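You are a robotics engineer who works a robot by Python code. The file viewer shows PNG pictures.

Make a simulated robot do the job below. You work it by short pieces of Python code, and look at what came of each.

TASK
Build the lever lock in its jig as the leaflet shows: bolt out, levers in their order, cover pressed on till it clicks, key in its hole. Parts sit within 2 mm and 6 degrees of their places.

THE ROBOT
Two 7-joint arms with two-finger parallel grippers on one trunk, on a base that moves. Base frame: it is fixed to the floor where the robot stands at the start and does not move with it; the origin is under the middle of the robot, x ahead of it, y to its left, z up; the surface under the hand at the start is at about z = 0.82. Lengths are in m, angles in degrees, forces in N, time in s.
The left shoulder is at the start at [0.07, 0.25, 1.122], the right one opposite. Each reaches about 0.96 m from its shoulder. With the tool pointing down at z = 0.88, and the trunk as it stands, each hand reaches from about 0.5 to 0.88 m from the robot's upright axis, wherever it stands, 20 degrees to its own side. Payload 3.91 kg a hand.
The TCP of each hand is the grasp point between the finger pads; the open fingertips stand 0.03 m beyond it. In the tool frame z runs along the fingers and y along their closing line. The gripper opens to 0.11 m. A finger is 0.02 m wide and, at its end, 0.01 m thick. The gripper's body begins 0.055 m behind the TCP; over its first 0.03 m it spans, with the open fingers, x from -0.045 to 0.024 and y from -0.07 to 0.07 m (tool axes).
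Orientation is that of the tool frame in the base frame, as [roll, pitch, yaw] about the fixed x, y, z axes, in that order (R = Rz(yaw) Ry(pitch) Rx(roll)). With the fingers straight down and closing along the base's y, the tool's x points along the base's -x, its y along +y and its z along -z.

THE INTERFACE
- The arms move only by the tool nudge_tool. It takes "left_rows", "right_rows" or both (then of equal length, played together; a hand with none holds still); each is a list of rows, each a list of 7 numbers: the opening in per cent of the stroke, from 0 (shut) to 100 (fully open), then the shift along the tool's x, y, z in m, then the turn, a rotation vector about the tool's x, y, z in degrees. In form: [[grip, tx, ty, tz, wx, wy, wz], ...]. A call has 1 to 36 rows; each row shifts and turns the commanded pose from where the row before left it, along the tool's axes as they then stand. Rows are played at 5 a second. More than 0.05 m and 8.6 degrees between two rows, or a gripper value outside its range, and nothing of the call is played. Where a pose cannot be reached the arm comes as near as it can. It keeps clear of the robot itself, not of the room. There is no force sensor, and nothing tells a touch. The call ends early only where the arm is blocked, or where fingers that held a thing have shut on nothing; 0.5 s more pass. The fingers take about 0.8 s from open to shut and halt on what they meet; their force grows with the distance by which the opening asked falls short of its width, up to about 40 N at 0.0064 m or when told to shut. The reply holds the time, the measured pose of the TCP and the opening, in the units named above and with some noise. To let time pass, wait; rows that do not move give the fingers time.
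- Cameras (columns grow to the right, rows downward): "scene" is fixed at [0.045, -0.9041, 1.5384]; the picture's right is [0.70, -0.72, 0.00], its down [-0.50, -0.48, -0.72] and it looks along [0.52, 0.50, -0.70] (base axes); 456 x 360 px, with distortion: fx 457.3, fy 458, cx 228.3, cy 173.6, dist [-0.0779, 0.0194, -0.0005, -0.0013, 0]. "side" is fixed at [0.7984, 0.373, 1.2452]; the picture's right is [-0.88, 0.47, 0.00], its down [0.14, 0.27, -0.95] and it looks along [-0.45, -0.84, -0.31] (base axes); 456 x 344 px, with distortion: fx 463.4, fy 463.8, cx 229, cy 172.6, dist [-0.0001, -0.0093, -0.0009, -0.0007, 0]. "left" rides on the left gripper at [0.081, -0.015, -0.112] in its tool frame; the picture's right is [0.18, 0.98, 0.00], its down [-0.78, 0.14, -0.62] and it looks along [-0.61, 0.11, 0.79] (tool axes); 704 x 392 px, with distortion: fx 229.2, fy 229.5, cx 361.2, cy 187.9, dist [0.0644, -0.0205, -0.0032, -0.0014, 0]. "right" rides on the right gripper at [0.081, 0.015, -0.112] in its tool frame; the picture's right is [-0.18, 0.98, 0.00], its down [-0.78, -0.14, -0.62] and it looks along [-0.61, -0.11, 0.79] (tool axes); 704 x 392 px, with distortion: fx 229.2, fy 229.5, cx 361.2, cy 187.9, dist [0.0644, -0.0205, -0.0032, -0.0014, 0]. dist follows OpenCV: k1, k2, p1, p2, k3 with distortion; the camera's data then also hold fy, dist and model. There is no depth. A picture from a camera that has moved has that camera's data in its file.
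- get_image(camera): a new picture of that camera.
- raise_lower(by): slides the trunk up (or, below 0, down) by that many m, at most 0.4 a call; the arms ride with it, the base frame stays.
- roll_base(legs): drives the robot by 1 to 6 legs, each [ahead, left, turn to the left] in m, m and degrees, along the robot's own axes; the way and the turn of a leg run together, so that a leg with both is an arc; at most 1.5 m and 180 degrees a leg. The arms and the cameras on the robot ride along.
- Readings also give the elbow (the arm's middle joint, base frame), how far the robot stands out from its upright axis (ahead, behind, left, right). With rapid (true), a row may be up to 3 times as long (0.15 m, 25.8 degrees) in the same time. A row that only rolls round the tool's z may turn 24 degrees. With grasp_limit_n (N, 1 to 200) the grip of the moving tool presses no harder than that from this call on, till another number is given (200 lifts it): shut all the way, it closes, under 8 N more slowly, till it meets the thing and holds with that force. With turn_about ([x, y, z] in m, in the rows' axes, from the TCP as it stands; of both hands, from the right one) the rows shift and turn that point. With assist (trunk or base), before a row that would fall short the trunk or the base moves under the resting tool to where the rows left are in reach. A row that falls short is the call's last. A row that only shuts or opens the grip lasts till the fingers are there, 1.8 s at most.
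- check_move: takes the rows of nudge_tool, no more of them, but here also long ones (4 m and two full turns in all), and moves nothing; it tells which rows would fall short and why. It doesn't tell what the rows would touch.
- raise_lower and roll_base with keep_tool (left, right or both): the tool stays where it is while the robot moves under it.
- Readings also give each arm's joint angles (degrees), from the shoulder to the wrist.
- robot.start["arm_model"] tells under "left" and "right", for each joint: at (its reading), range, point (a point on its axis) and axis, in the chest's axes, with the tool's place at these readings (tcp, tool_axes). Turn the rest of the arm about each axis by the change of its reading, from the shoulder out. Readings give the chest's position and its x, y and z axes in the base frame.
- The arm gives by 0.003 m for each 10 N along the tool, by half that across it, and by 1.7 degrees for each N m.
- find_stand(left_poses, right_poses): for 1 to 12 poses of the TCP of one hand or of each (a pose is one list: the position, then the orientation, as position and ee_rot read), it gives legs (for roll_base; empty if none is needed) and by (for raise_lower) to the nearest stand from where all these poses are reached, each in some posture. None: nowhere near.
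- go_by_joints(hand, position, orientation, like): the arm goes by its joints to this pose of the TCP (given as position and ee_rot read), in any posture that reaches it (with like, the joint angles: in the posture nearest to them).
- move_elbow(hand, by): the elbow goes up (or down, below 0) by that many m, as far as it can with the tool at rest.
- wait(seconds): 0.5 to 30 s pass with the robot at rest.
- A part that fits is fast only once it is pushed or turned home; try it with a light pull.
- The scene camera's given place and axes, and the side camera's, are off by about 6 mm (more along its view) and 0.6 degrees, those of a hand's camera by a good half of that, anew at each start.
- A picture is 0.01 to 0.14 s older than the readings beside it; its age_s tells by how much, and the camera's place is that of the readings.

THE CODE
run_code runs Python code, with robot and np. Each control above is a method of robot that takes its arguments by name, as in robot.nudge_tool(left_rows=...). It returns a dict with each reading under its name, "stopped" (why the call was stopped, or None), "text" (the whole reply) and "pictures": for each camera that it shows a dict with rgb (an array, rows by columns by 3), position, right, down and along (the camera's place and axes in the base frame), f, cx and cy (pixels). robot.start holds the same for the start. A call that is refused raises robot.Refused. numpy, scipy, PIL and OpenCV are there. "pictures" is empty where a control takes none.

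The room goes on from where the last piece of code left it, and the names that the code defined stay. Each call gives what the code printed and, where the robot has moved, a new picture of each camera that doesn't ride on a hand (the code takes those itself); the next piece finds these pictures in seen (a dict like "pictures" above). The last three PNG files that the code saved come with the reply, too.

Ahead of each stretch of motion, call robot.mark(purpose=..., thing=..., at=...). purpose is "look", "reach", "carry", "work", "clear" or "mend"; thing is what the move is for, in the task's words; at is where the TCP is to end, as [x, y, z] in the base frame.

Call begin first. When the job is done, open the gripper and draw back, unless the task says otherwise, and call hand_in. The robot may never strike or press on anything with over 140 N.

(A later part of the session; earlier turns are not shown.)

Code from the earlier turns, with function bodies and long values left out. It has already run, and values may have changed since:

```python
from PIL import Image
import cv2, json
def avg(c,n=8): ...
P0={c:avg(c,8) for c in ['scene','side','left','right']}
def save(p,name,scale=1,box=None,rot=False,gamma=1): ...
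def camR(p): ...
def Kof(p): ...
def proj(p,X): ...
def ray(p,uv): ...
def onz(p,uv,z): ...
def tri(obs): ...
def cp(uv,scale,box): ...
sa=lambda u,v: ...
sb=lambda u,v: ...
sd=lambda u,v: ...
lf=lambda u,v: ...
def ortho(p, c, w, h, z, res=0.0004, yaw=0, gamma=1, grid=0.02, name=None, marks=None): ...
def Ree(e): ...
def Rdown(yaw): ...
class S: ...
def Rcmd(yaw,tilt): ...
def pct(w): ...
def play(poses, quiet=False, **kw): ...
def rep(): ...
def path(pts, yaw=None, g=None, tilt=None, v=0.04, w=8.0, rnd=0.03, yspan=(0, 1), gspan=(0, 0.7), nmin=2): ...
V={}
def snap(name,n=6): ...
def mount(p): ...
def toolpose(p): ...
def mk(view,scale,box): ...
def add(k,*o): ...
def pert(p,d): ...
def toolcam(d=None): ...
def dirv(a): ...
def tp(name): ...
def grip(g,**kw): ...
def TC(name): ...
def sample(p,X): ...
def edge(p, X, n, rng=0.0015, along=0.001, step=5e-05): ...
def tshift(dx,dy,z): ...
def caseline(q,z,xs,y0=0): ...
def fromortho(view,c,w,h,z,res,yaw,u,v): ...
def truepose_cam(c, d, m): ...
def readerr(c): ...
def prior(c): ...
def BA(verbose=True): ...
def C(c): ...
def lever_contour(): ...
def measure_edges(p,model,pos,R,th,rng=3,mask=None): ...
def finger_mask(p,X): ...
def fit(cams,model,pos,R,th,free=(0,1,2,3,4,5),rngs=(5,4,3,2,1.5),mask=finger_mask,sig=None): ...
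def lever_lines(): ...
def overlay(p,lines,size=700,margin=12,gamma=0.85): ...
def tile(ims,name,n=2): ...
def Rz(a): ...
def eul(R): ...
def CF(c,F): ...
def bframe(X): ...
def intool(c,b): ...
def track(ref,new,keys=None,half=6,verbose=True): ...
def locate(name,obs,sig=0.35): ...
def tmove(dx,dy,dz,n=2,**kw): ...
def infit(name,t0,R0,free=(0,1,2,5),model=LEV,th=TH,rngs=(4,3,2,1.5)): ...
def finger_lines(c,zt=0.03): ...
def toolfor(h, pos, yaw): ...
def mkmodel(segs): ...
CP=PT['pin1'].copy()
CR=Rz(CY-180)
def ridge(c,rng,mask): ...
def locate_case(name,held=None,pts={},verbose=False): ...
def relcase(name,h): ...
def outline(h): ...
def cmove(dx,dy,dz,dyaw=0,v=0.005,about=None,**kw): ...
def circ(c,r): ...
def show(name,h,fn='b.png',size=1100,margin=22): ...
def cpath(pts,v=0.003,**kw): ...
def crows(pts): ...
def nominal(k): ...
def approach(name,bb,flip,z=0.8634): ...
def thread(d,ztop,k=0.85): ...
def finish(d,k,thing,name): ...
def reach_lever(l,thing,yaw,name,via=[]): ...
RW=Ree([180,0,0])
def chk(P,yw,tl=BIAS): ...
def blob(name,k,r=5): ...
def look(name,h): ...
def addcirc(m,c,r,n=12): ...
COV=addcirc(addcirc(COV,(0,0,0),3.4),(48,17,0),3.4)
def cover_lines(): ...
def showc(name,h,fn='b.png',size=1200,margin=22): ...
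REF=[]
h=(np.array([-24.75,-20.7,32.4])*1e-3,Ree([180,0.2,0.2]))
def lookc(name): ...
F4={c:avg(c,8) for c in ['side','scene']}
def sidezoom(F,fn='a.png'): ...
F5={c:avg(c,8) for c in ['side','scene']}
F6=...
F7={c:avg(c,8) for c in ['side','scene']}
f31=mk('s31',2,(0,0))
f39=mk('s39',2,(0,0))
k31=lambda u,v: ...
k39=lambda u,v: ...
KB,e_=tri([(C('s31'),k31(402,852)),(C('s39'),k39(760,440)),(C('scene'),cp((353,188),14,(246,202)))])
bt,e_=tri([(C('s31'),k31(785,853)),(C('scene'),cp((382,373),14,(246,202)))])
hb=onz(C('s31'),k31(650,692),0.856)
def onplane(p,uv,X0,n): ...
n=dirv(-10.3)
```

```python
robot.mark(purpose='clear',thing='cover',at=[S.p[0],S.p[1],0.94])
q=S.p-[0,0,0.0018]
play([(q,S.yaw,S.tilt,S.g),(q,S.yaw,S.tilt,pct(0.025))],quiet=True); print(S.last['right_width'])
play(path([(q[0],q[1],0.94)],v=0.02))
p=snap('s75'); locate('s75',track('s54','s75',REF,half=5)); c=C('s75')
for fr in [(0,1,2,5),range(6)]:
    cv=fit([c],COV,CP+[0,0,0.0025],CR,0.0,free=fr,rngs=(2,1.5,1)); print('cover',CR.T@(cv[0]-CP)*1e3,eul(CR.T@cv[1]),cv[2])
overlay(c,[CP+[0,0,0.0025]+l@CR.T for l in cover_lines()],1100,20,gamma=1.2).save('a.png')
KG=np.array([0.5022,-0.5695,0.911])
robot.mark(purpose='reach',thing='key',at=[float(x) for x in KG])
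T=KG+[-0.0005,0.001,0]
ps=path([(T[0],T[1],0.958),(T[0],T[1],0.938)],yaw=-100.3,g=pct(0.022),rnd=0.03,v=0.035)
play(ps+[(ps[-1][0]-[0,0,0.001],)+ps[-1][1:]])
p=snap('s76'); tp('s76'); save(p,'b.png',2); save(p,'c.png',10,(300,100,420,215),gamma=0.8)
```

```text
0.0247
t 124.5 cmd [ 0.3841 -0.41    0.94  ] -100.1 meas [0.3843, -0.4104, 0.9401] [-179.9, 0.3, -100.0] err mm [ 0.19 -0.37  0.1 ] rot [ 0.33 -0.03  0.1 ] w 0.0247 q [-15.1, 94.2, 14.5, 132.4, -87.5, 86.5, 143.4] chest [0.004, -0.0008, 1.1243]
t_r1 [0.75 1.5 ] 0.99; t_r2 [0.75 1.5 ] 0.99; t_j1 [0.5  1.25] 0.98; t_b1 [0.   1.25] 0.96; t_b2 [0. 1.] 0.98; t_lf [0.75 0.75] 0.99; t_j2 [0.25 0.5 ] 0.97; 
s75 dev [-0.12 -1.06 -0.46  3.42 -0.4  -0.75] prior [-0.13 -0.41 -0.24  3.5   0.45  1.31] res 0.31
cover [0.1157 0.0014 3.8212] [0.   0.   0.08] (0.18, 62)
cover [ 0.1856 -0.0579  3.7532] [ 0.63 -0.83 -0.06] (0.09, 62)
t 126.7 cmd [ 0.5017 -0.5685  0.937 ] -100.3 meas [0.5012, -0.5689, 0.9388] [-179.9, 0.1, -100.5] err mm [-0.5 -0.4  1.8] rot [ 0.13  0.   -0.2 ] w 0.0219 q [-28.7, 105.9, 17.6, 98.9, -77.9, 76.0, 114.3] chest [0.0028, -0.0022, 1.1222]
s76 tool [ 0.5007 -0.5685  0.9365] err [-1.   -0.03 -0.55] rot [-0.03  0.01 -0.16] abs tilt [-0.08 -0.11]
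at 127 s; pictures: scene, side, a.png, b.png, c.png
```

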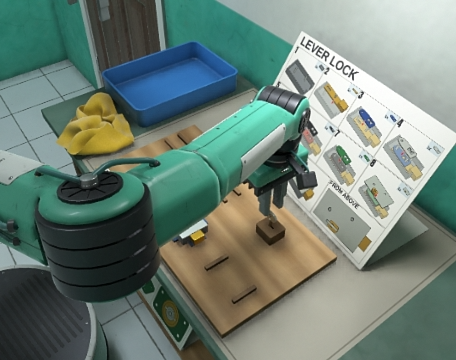

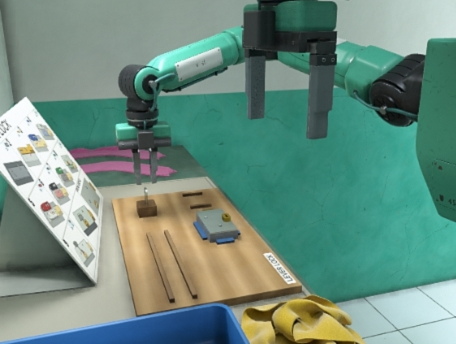

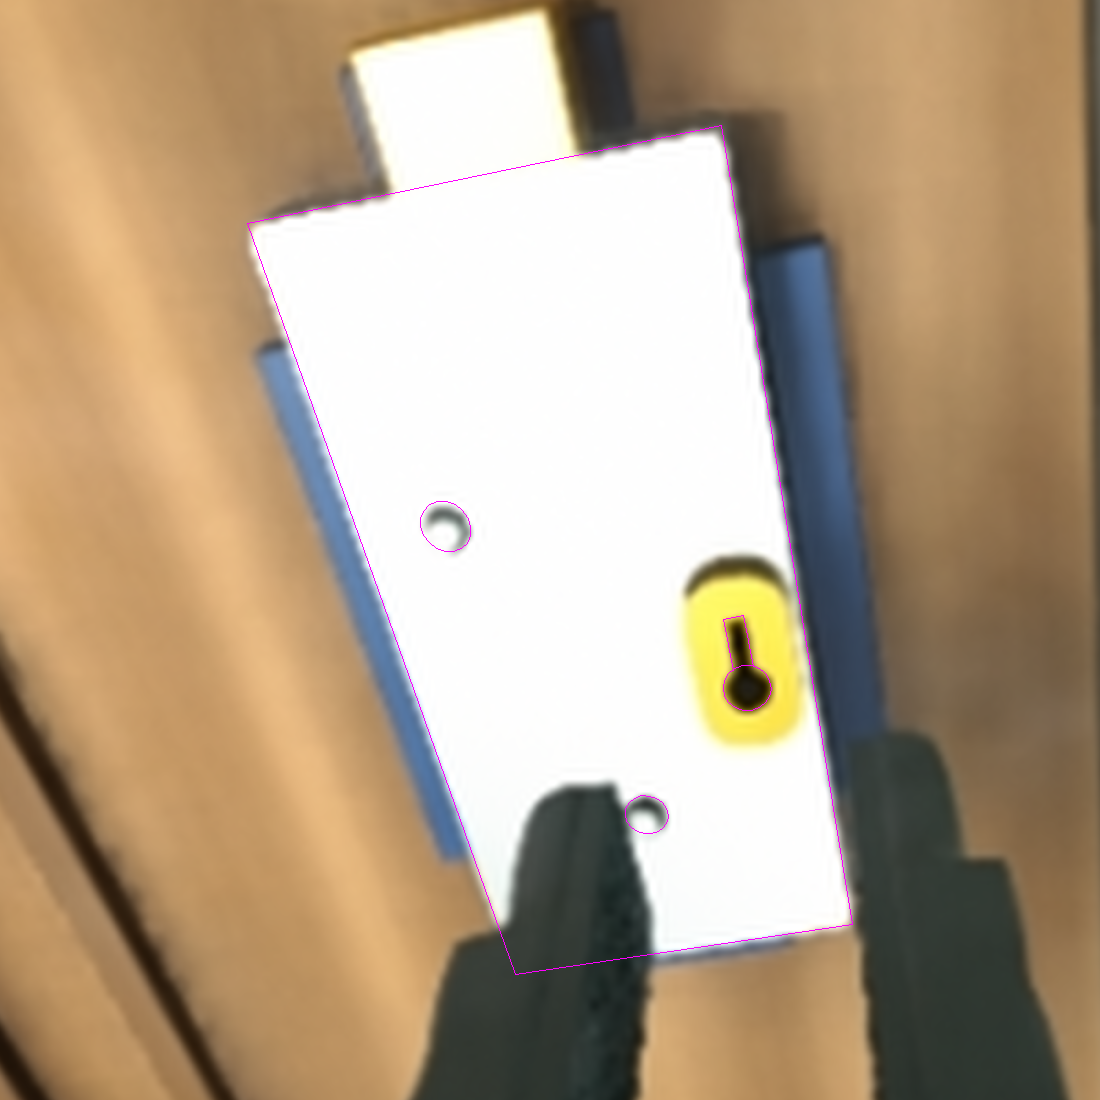

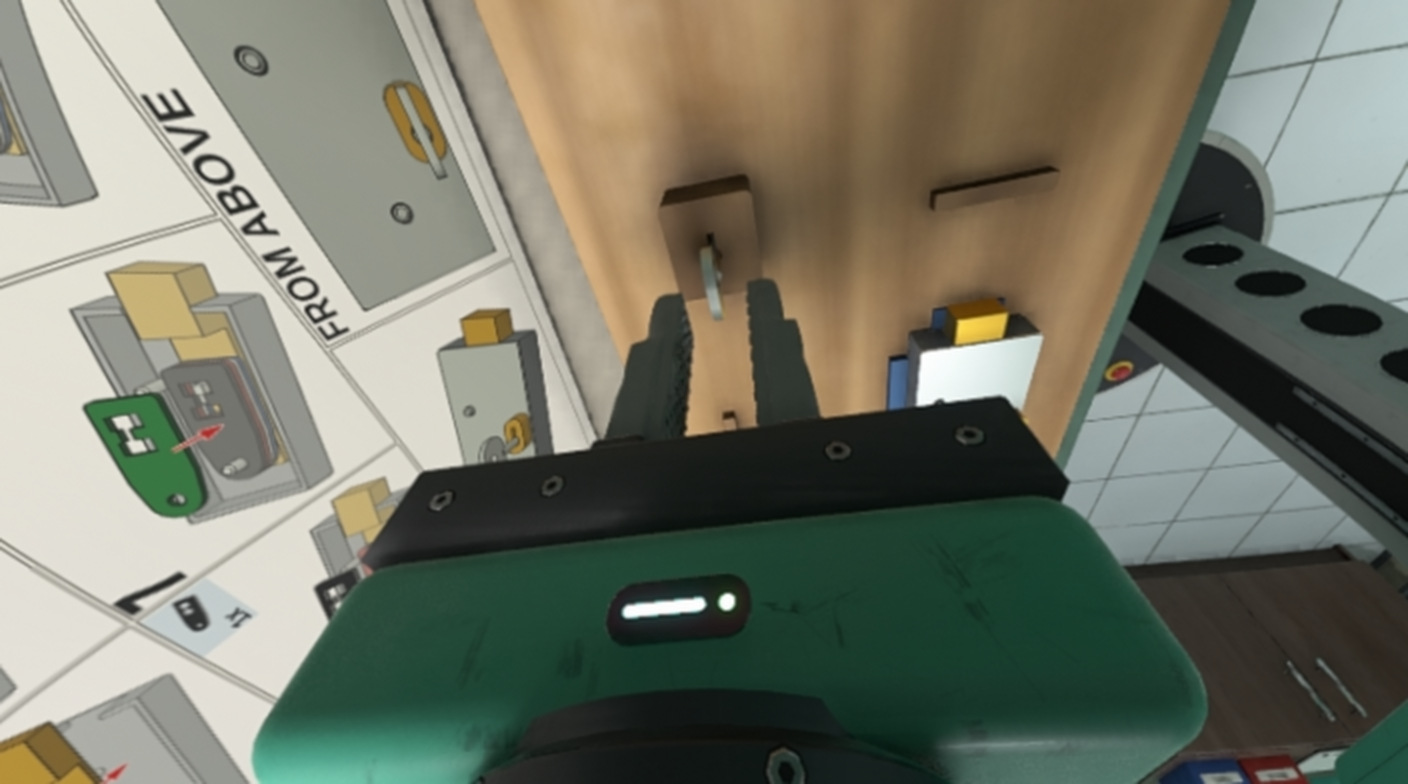

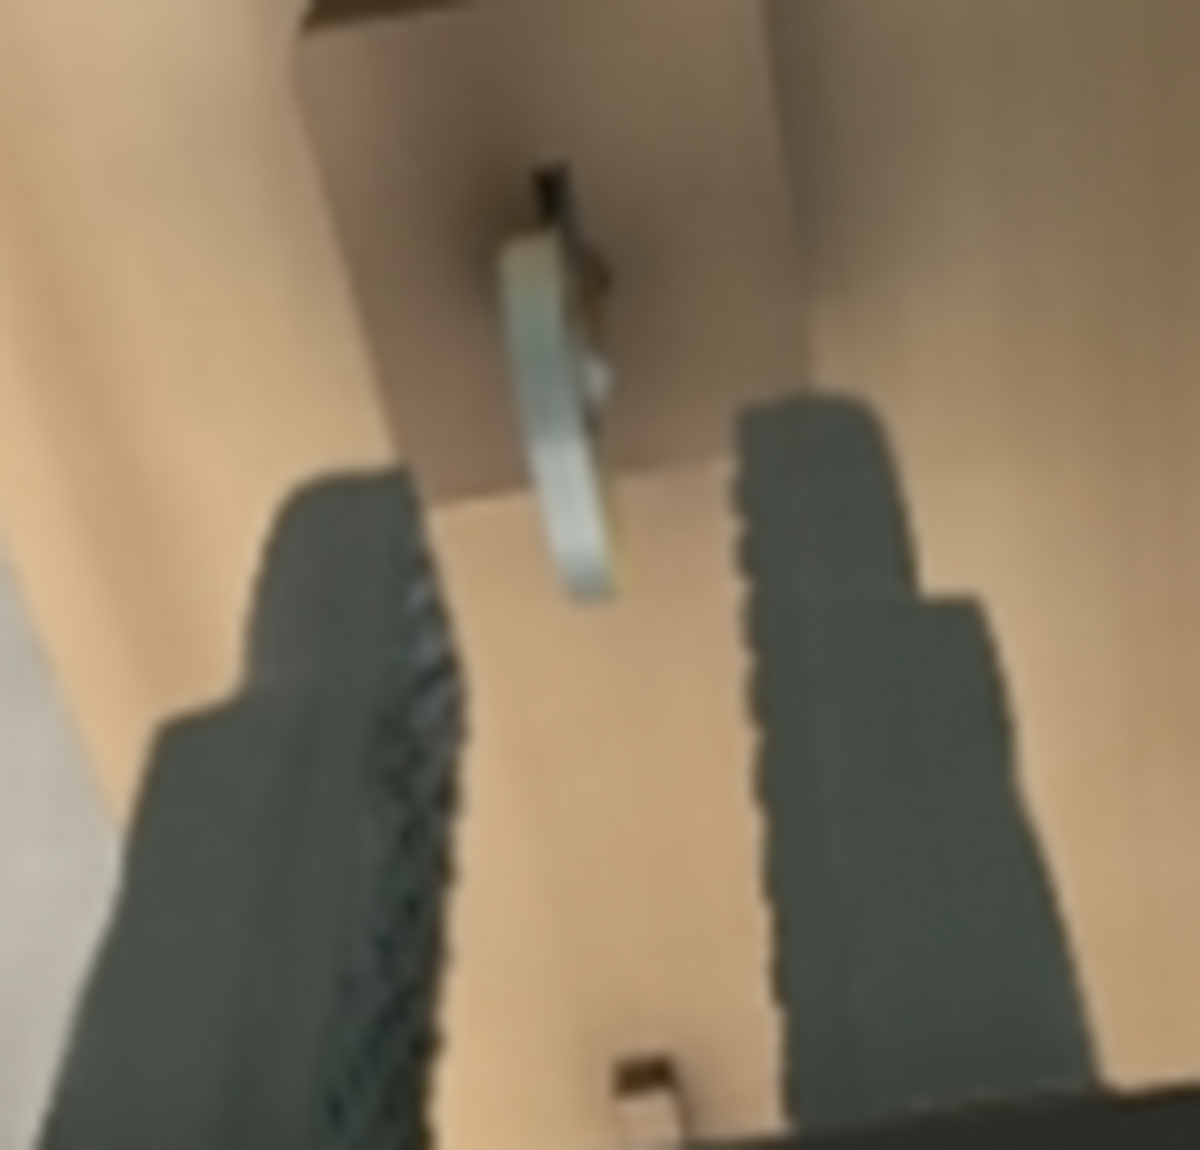

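```python
F8={c:avg(c,8) for c in ['side','scene']}
def coverdrop(F):
    # shift of the cover's far top edge in the side picture, in px
    I=F['side']['rgb'][206:217,198:202]; r=(I[...,0]-I[...,2]).mean(1); l=I.mean((1,2))
    return round(float(((r-r[-2:].mean())/(r[1:3].mean()-r[-2:].mean()))[3:].sum()),2),round(float(((l-l[-2:].mean())/(l[1:3].mean()-l[-2:].mean()))[3:].sum()),2)
print([coverdrop(F) for F in (F4,F5,F6,F7,F8)])
tile([Image.fromarray(np.clip(cv2.resize(F['side']['rgb'][200:250,188:246],None,fx=12,fy=12,interpolation=cv2.INTER_LANCZOS4)*1.25,0,255).astype(np.uint8)) for F in (F4,F6,F7,F8)],'a.png')
q=TC('s76'); k76=lambda u,v:cp((u,v),10,(300,100)); zt=0.9372
print('slot end',onz(q,k76(549,166),zt-0.856)*1e3,'block far corners',onz(q,k76(425,510),zt-0.856)*1e3,onz(q,k76(735,456),zt-0.856)*1e3)
print('bow',onz(q,k76(565,417),zt-0.8865)*1e3,onz(q,k76(530,255),zt-0.8845)*1e3,onz(q,k76(590,590),zt-0.895)*1e3)
P_,R_=C('s76')['T']; print('pred',R_.T@(np.array([0.5010,-0.5797,0.856])-P_)*1e3,R_.T@(KB-P_)*1e3)
```

```text
[(2.02, 0.02), (3.04, -0.21), (3.03, -0.2), (2.94, 0.01), (2.91, 0.76)]
slot end [ 9.5228 -2.6382 81.2   ] block far corners [-21.1566 -21.1367  81.2   ] [-20.8713   9.1651  81.2   ]
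bow [ 0.8896 -2.4006 50.7   ] [13.5831 -2.6245 52.7   ] [-9.9813 -2.3941 42.2   ]
pred [10.9385 -2.0789 81.3289] [ 0.3779 -2.5725 51.0906]
at 127 s; pictures: a.png
```

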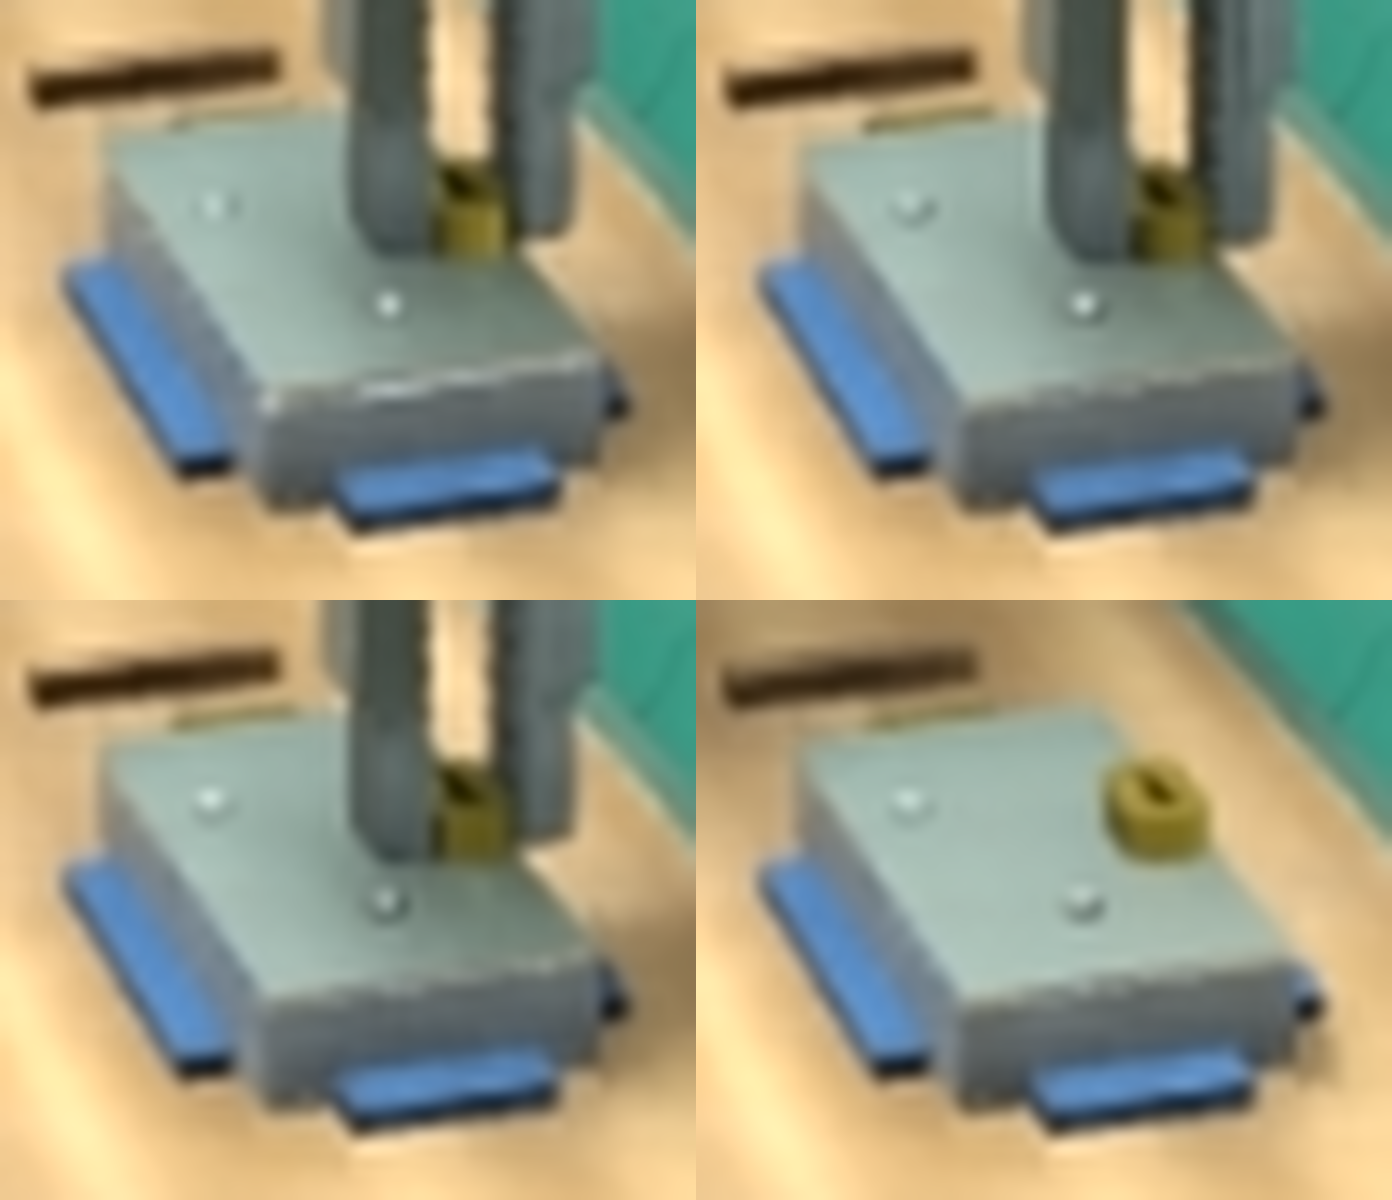

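```python
q0=S.p+S.R@np.array([-0.4,-1.9,0])*1e-3
play(path([q0-[0,0,0.008],q0-[0,0,0.0252]],g=pct(0.015),v=0.008,rnd=0.004))
p=snap('s77'); tp('s77'); q=TC('s77')
L=[np.array([(-10,0,25.5),(15,0,25.5)])*1e-3,circ(np.array([0,0,0.056]),0.0034),np.array([(3,-1.4,56),(10.4,-1.4,56),(10.4,1.4,56),(3,1.4,56)])*1e-3]
save(p,'c.png',10,(300,100,420,215),gamma=0.7); overlay(q,L,900,25,gamma=0.7).save('b.png')
```

```text
t 128.2 cmd [ 0.5036 -0.5684  0.9118] -100.3 meas [0.5034, -0.5692, 0.9121] [180.0, 0.2, -100.6] err mm [-0.24 -0.75  0.3 ] rot [ 0.25  0.08 -0.3 ] w 0.0147 q [-32.5, 106.7, 17.4, 98.3, -77.8, 72.1, 114.1] chest [0.0028, -0.0023, 1.1222]
s77 tool [ 0.5026 -0.5714  0.9109] err [-1.02 -2.93 -0.92] rot [ 0.12  0.13 -0.21] abs tilt [0.07 0.01]
at 128 s; pictures: scene, side, c.png, b.png
```

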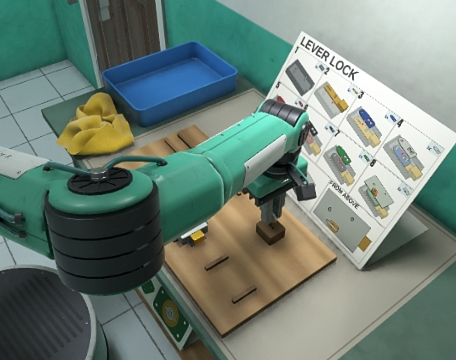

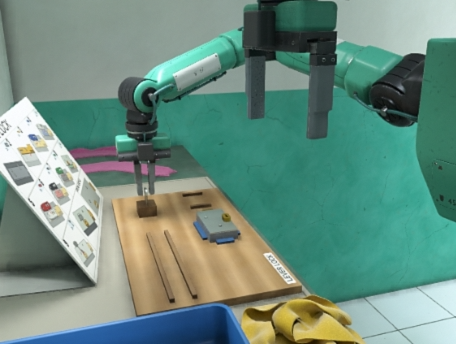

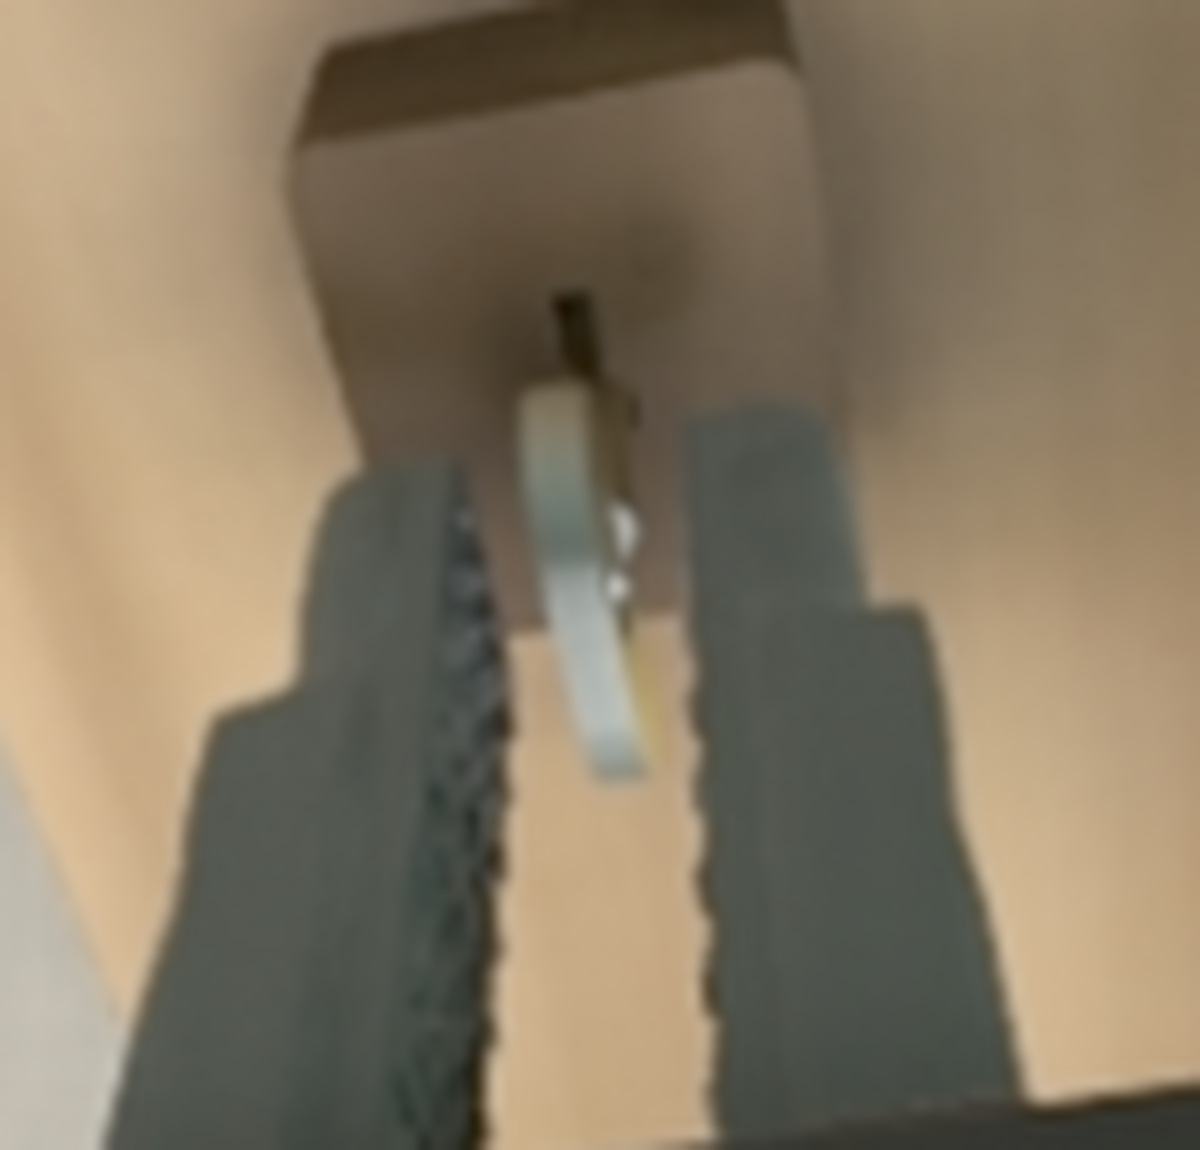

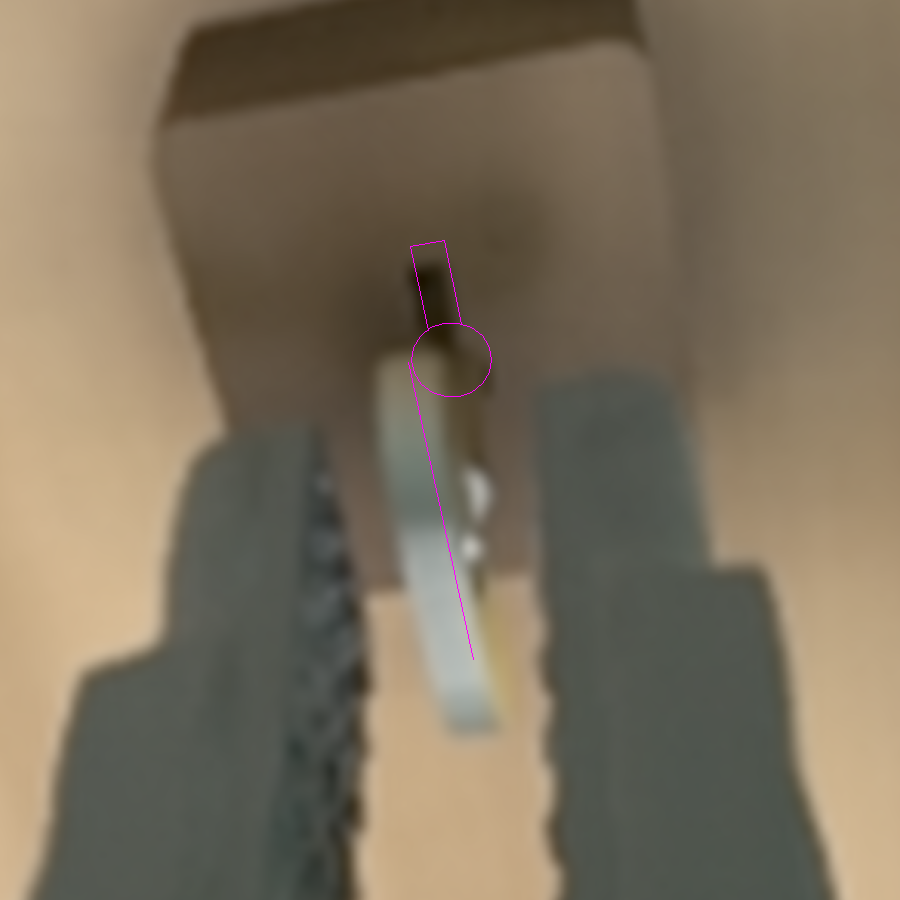

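```python
print('slot end',onz(q,k76(569,291),0.0555)*1e3)
grip(0,grasp_limit_n=30)
p=snap('s78'); tp('s78'); F9={c:avg(c,8) for c in ['side','scene']}
KH=CP+CR@np.array([0.022,-0.0202,0.0115])
robot.mark(purpose='carry',thing='key',at=[KH[0],KH[1],0.914])
b0=S.p.copy()
play([(b0+[0,0,z*1e-3],S.yaw,S.tilt,S.g) for z in [1.5,4.5,8.5,13,18,23,28,33,37,39]])
p=snap('s79'); tp('s79'); F10={c:avg(c,8) for c in ['side','scene']}
def crop(a,x,y,w,hh,s,g=1): return Image.fromarray((255*(np.clip(cv2.resize(a[y:y+hh,x:x+w],None,fx=s,fy=s,interpolation=cv2.INTER_LANCZOS4),0,255)/255)**g).astype(np.uint8))
tile([crop(V[n]['rgb'],335,105,44,70,16,0.75) for n in ['s78','s79']],'a.png')
tile([crop(F10['side']['rgb'],122,165,50,60,14),crop(F10['scene']['rgb'],246,185,50,60,14)],'b.png')
```

```text
slot end [ 9.0328 -0.5362 55.5   ]
t 129.5 cmd [ 0.5036 -0.5684  0.9118] -100.3 meas [0.5031, -0.5691, 0.9122] [180.0, 0.0, -100.5] err mm [-0.54 -0.65  0.4 ] rot [ 0.05  0.12 -0.2 ] w 0.0033 q [-32.4, 106.7, 17.2, 98.4, -78.0, 72.1, 114.2] chest [0.0029, -0.0024, 1.1222]
s78 tool [ 0.5028 -0.5705  0.911 ] err [-0.81 -2.01 -0.76] rot [-0.02  0.04 -0.23] abs tilt [-0.07 -0.08]
t 131.8 cmd [ 0.5036 -0.5684  0.9508] -100.3 meas [0.5034, -0.5683, 0.9513] [180.0, 0.1, -100.5] err mm [-0.24  0.15  0.5 ] rot [ 0.15  0.1  -0.2 ] w 0.0033 q [-27.7, 106.3, 18.3, 98.5, -77.1, 77.7, 114.1] chest [0.0034, -0.0026, 1.1219]
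s79 tool [ 0.5033 -0.5684  0.9495] err [-0.37  0.   -1.26] rot [ 0.07  0.27 -0.15] abs tilt [0.02 0.15]
at 132 s; pictures: scene, side, a.png, b.png
```

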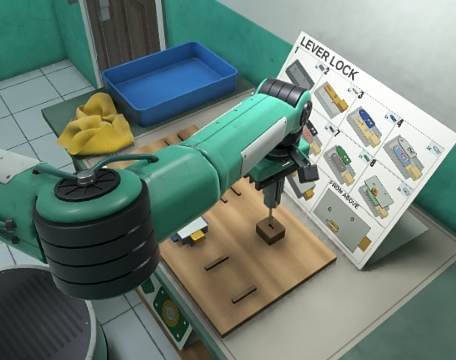

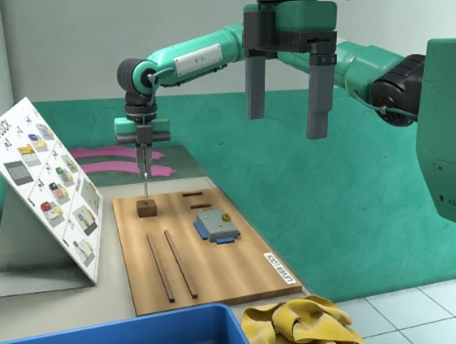

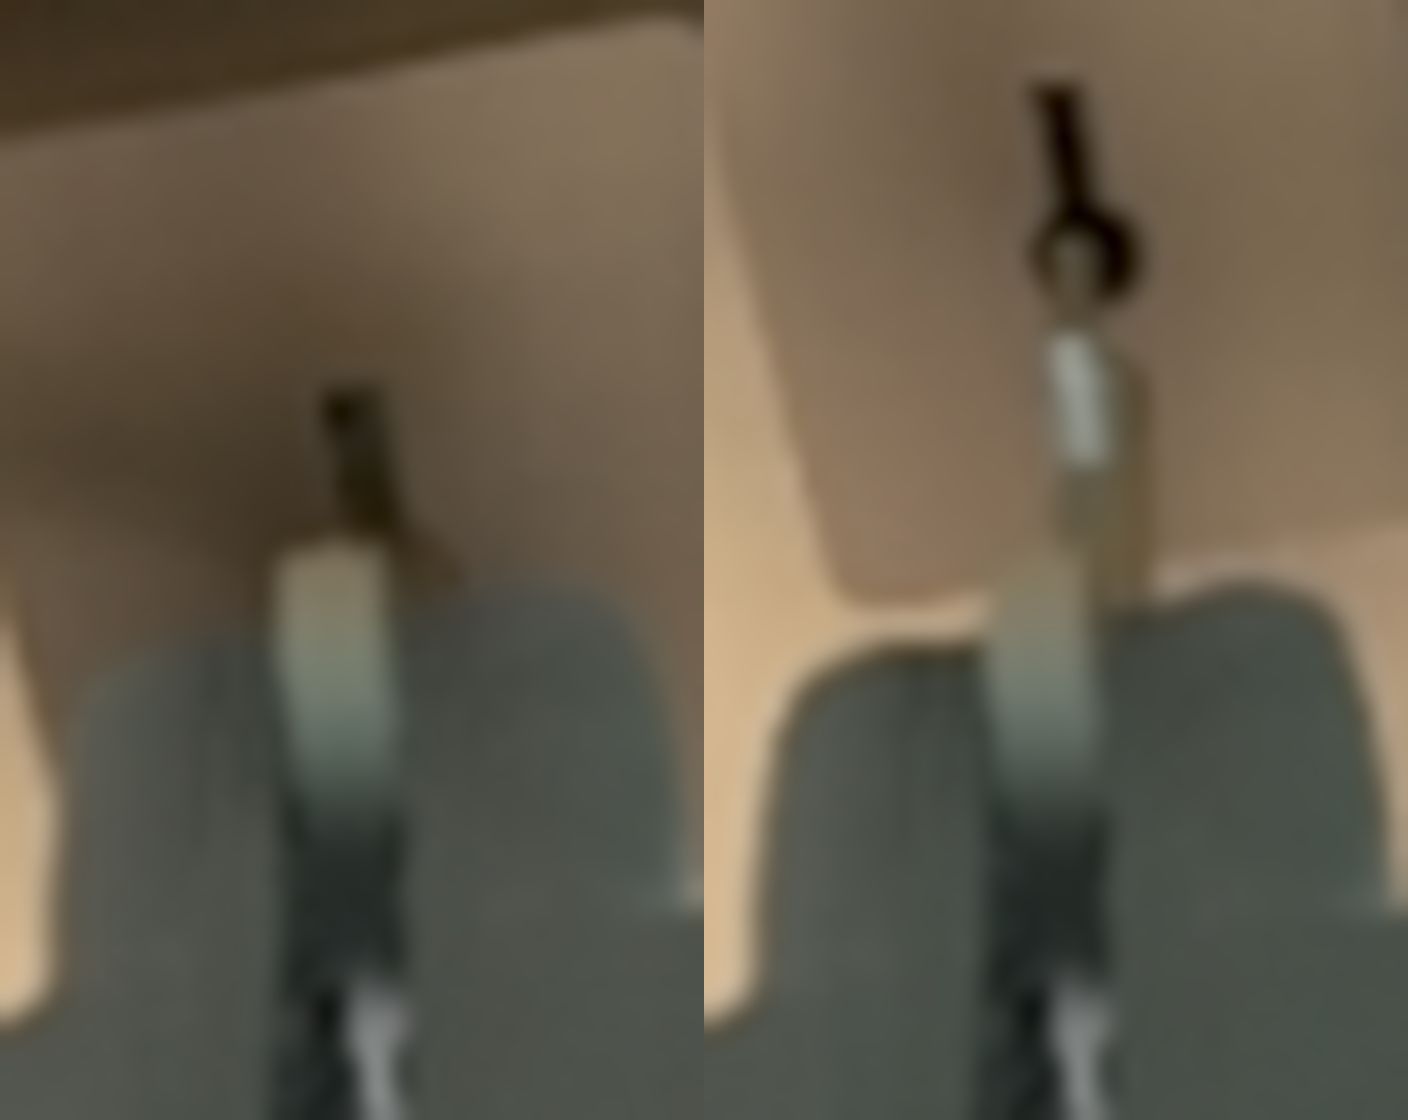

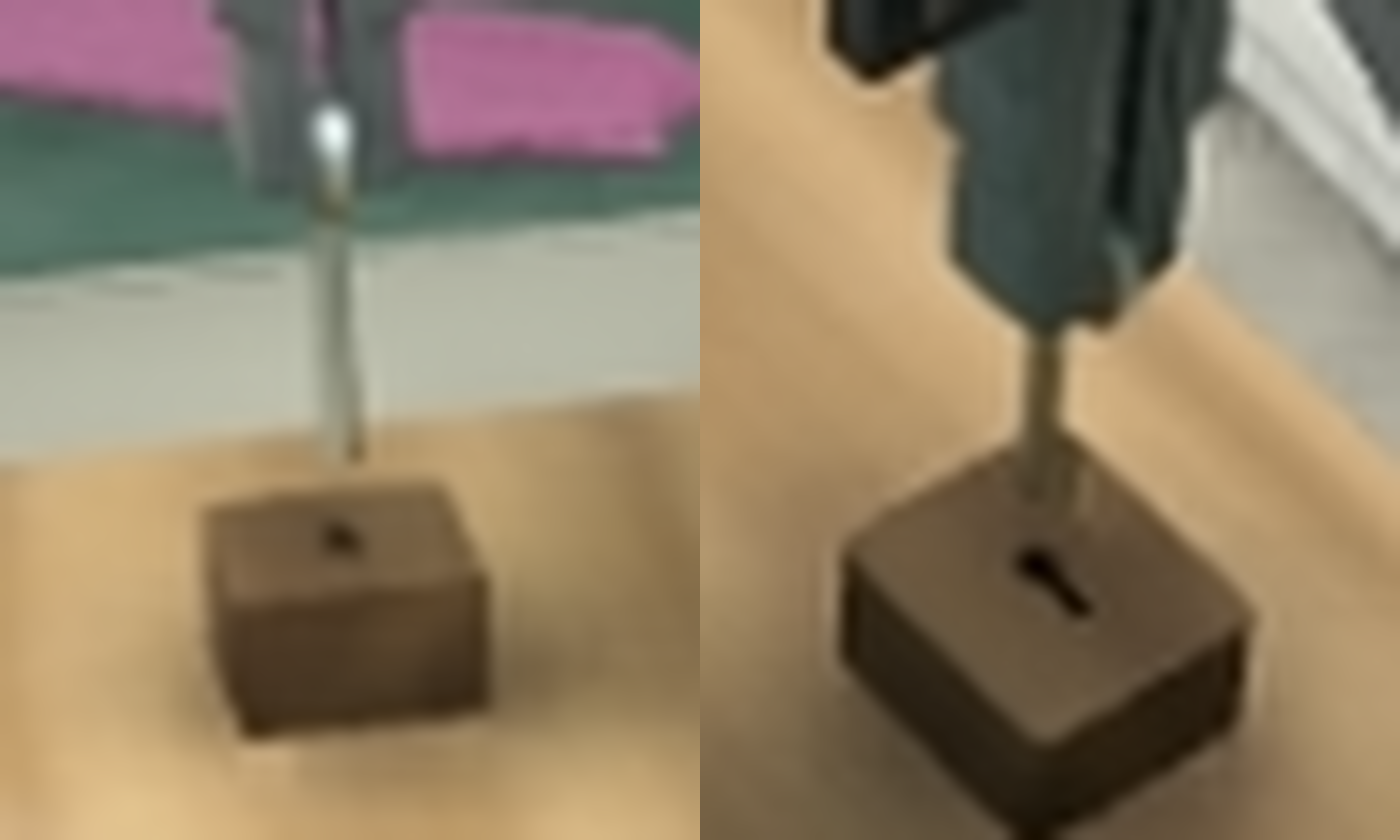

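```python
cs,cc=CF('side',F10),CF('scene',F10)
tip,e=tri([(cs,cp((342,462),14,(122,165))),(cc,cp((338,495),14,(246,185)))]); print('tip',tip,e)
hole,e=tri([(cs,cp((342,542),14,(122,165))),(cc,cp((335,565),14,(246,185)))]); print('hole',hole,e)
P,R=C('s79')['T']; print('tool',P,'tip in tool',R.T@(tip-P)*1e3,'hole in tool',R.T@(hole-P)*1e3)
h2=onz(C('s79'),cp((380,255),16,(335,105)),0.856); print('hole by hand',h2,R.T@(h2-P)*1e3)
s2=onz(C('s79'),cp((352,82),16,(335,105)),0.856); print('slot by hand',s2,R.T@(s2-P)*1e3)
a=crop(V['s79']['rgb'],335,105,45,55,16,0.8); b=crop(F10['side']['rgb'],122,165,50,50,14,0.8); c=crop(F10['scene']['rgb'],246,185,50,50,14,0.8)
a.save('a.png'); b.save('b.png'); c.save('c.png')
```

```text
tip [ 0.5031 -0.5689  0.8714] [array([0.05, 0.02]), array([ 0.05, -0.03])]
hole [ 0.5033 -0.5698  0.8573] [array([0.2 , 0.07]), array([ 0.21, -0.12])]
tool [ 0.5031 -0.5683  0.9505] tip in tool [ 0.6218 -0.2064 79.0451] hole in tool [ 1.4755 -0.5493 93.1593]
hole by hand [ 0.5042 -0.5685  0.856 ] [-0.0299 -1.2251 94.4799]
slot by hand [ 0.502  -0.5784  0.856 ] [10.1227 -0.8835 94.4794]
at 132 s; pictures: a.png, b.png, c.png
```

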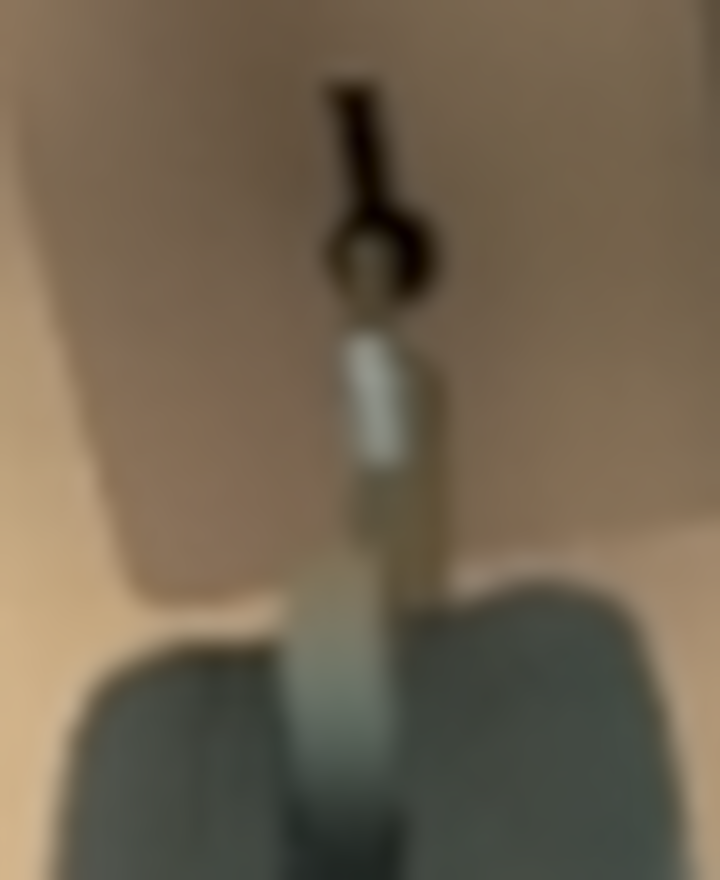

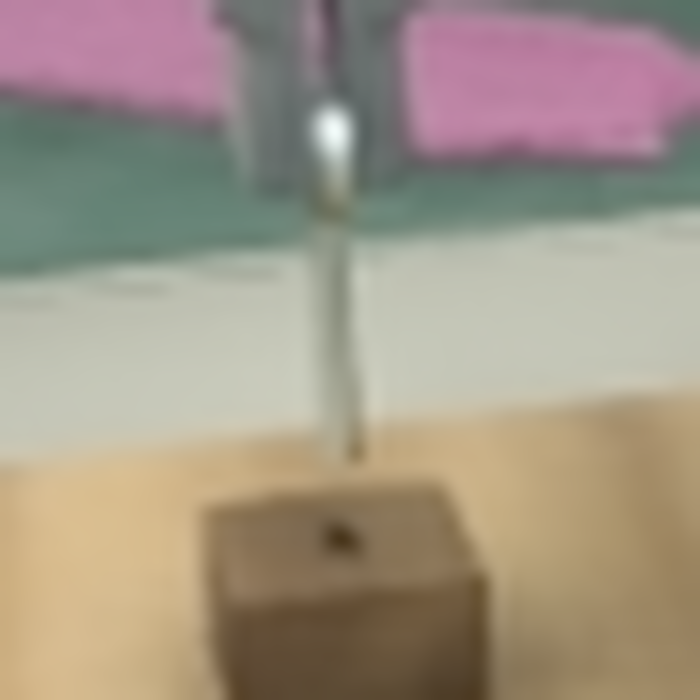

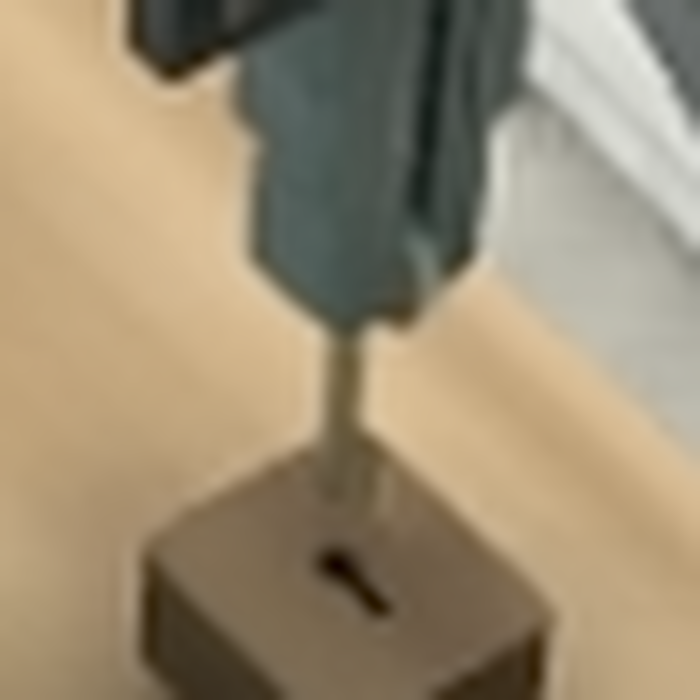

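```python
snap('s80',16)
tc=TC('s80')
for nm,uv in [('bit top outer',(365,335)),('bit top inner',(387,465)),('bit low outer',(367,228))]:
    d=ray(tc,cp(uv,16,(335,105)))[0]
    for z in (0.060,0.065,0.070,0.075,0.079,0.080):
        X=tc['position']+d*(z-tc['position'][2])/d[2]; print(nm,np.round(X*1e3,2))
def keylines(x0,y0,zt=0.0798,zb=(0.066,0.0788),a=0,r=0.003):
    t=np.linspace(0,2*np.pi,40); L=[np.c_[x0+r*np.cos(t),y0+r*np.sin(t),np.full(40,zt)]]
    c=tc['position'][:2]-[x0,y0]; c/=np.linalg.norm(c); n=np.array([-c[1],c[0]])
    for s in (1,-1): L.append(np.array([[*(np.array([x0,y0])+s*r*n),z] for z in (0.036,zt)]))
    for z in zb:
        L.append(np.array([[r,-.001,0],[.01,-.001,0],[.01,.001,0],[r,.001,0]])@Rz(a).T+[x0,y0,z])
    return L
im=overlay(tc,keylines(-0.0005,-0.0007),size=900,margin=8,gamma=0.8); im.save('a.png')
a=V['s80']['rgb'][110:155,340:378].astype(np.float32); a=cv2.resize(a,None,fx=22,fy=22,interpolation=cv2.INTER_CUBIC); a=np.clip((a-50)*2.2,0,255); Image.fromarray(a.astype(np.uint8)).save('b.png')
```

```text
bit top outer [ 9.59  0.23 60.  ]
bit top outer [ 7.52 -0.24 65.  ]
bit top outer [ 5.46 -0.72 70.  ]
bit top outer [ 3.39 -1.19 75.  ]
bit top outer [ 1.74 -1.57 79.  ]
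bit top outer [ 1.33 -1.66 80.  ]
bit top inner [ 2.63  0.01 60.  ]
bit top inner [ 0.37 -0.47 65.  ]
bit top inner [-1.89 -0.95 70.  ]
bit top inner [-4.16 -1.43 75.  ]
bit top inner [-5.97 -1.81 79.  ]
bit top inner [-6.42 -1.91 80.  ]
bit low outer [14.88  1.37 60.  ]
bit low outer [12.97  0.93 65.  ]
bit low outer [11.06  0.49 70.  ]
bit low outer [ 9.14  0.05 75.  ]
bit low outer [ 7.61 -0.3  79.  ]
bit low outer [ 7.23 -0.39 80.  ]
at 132 s; pictures: a.png, b.png
```

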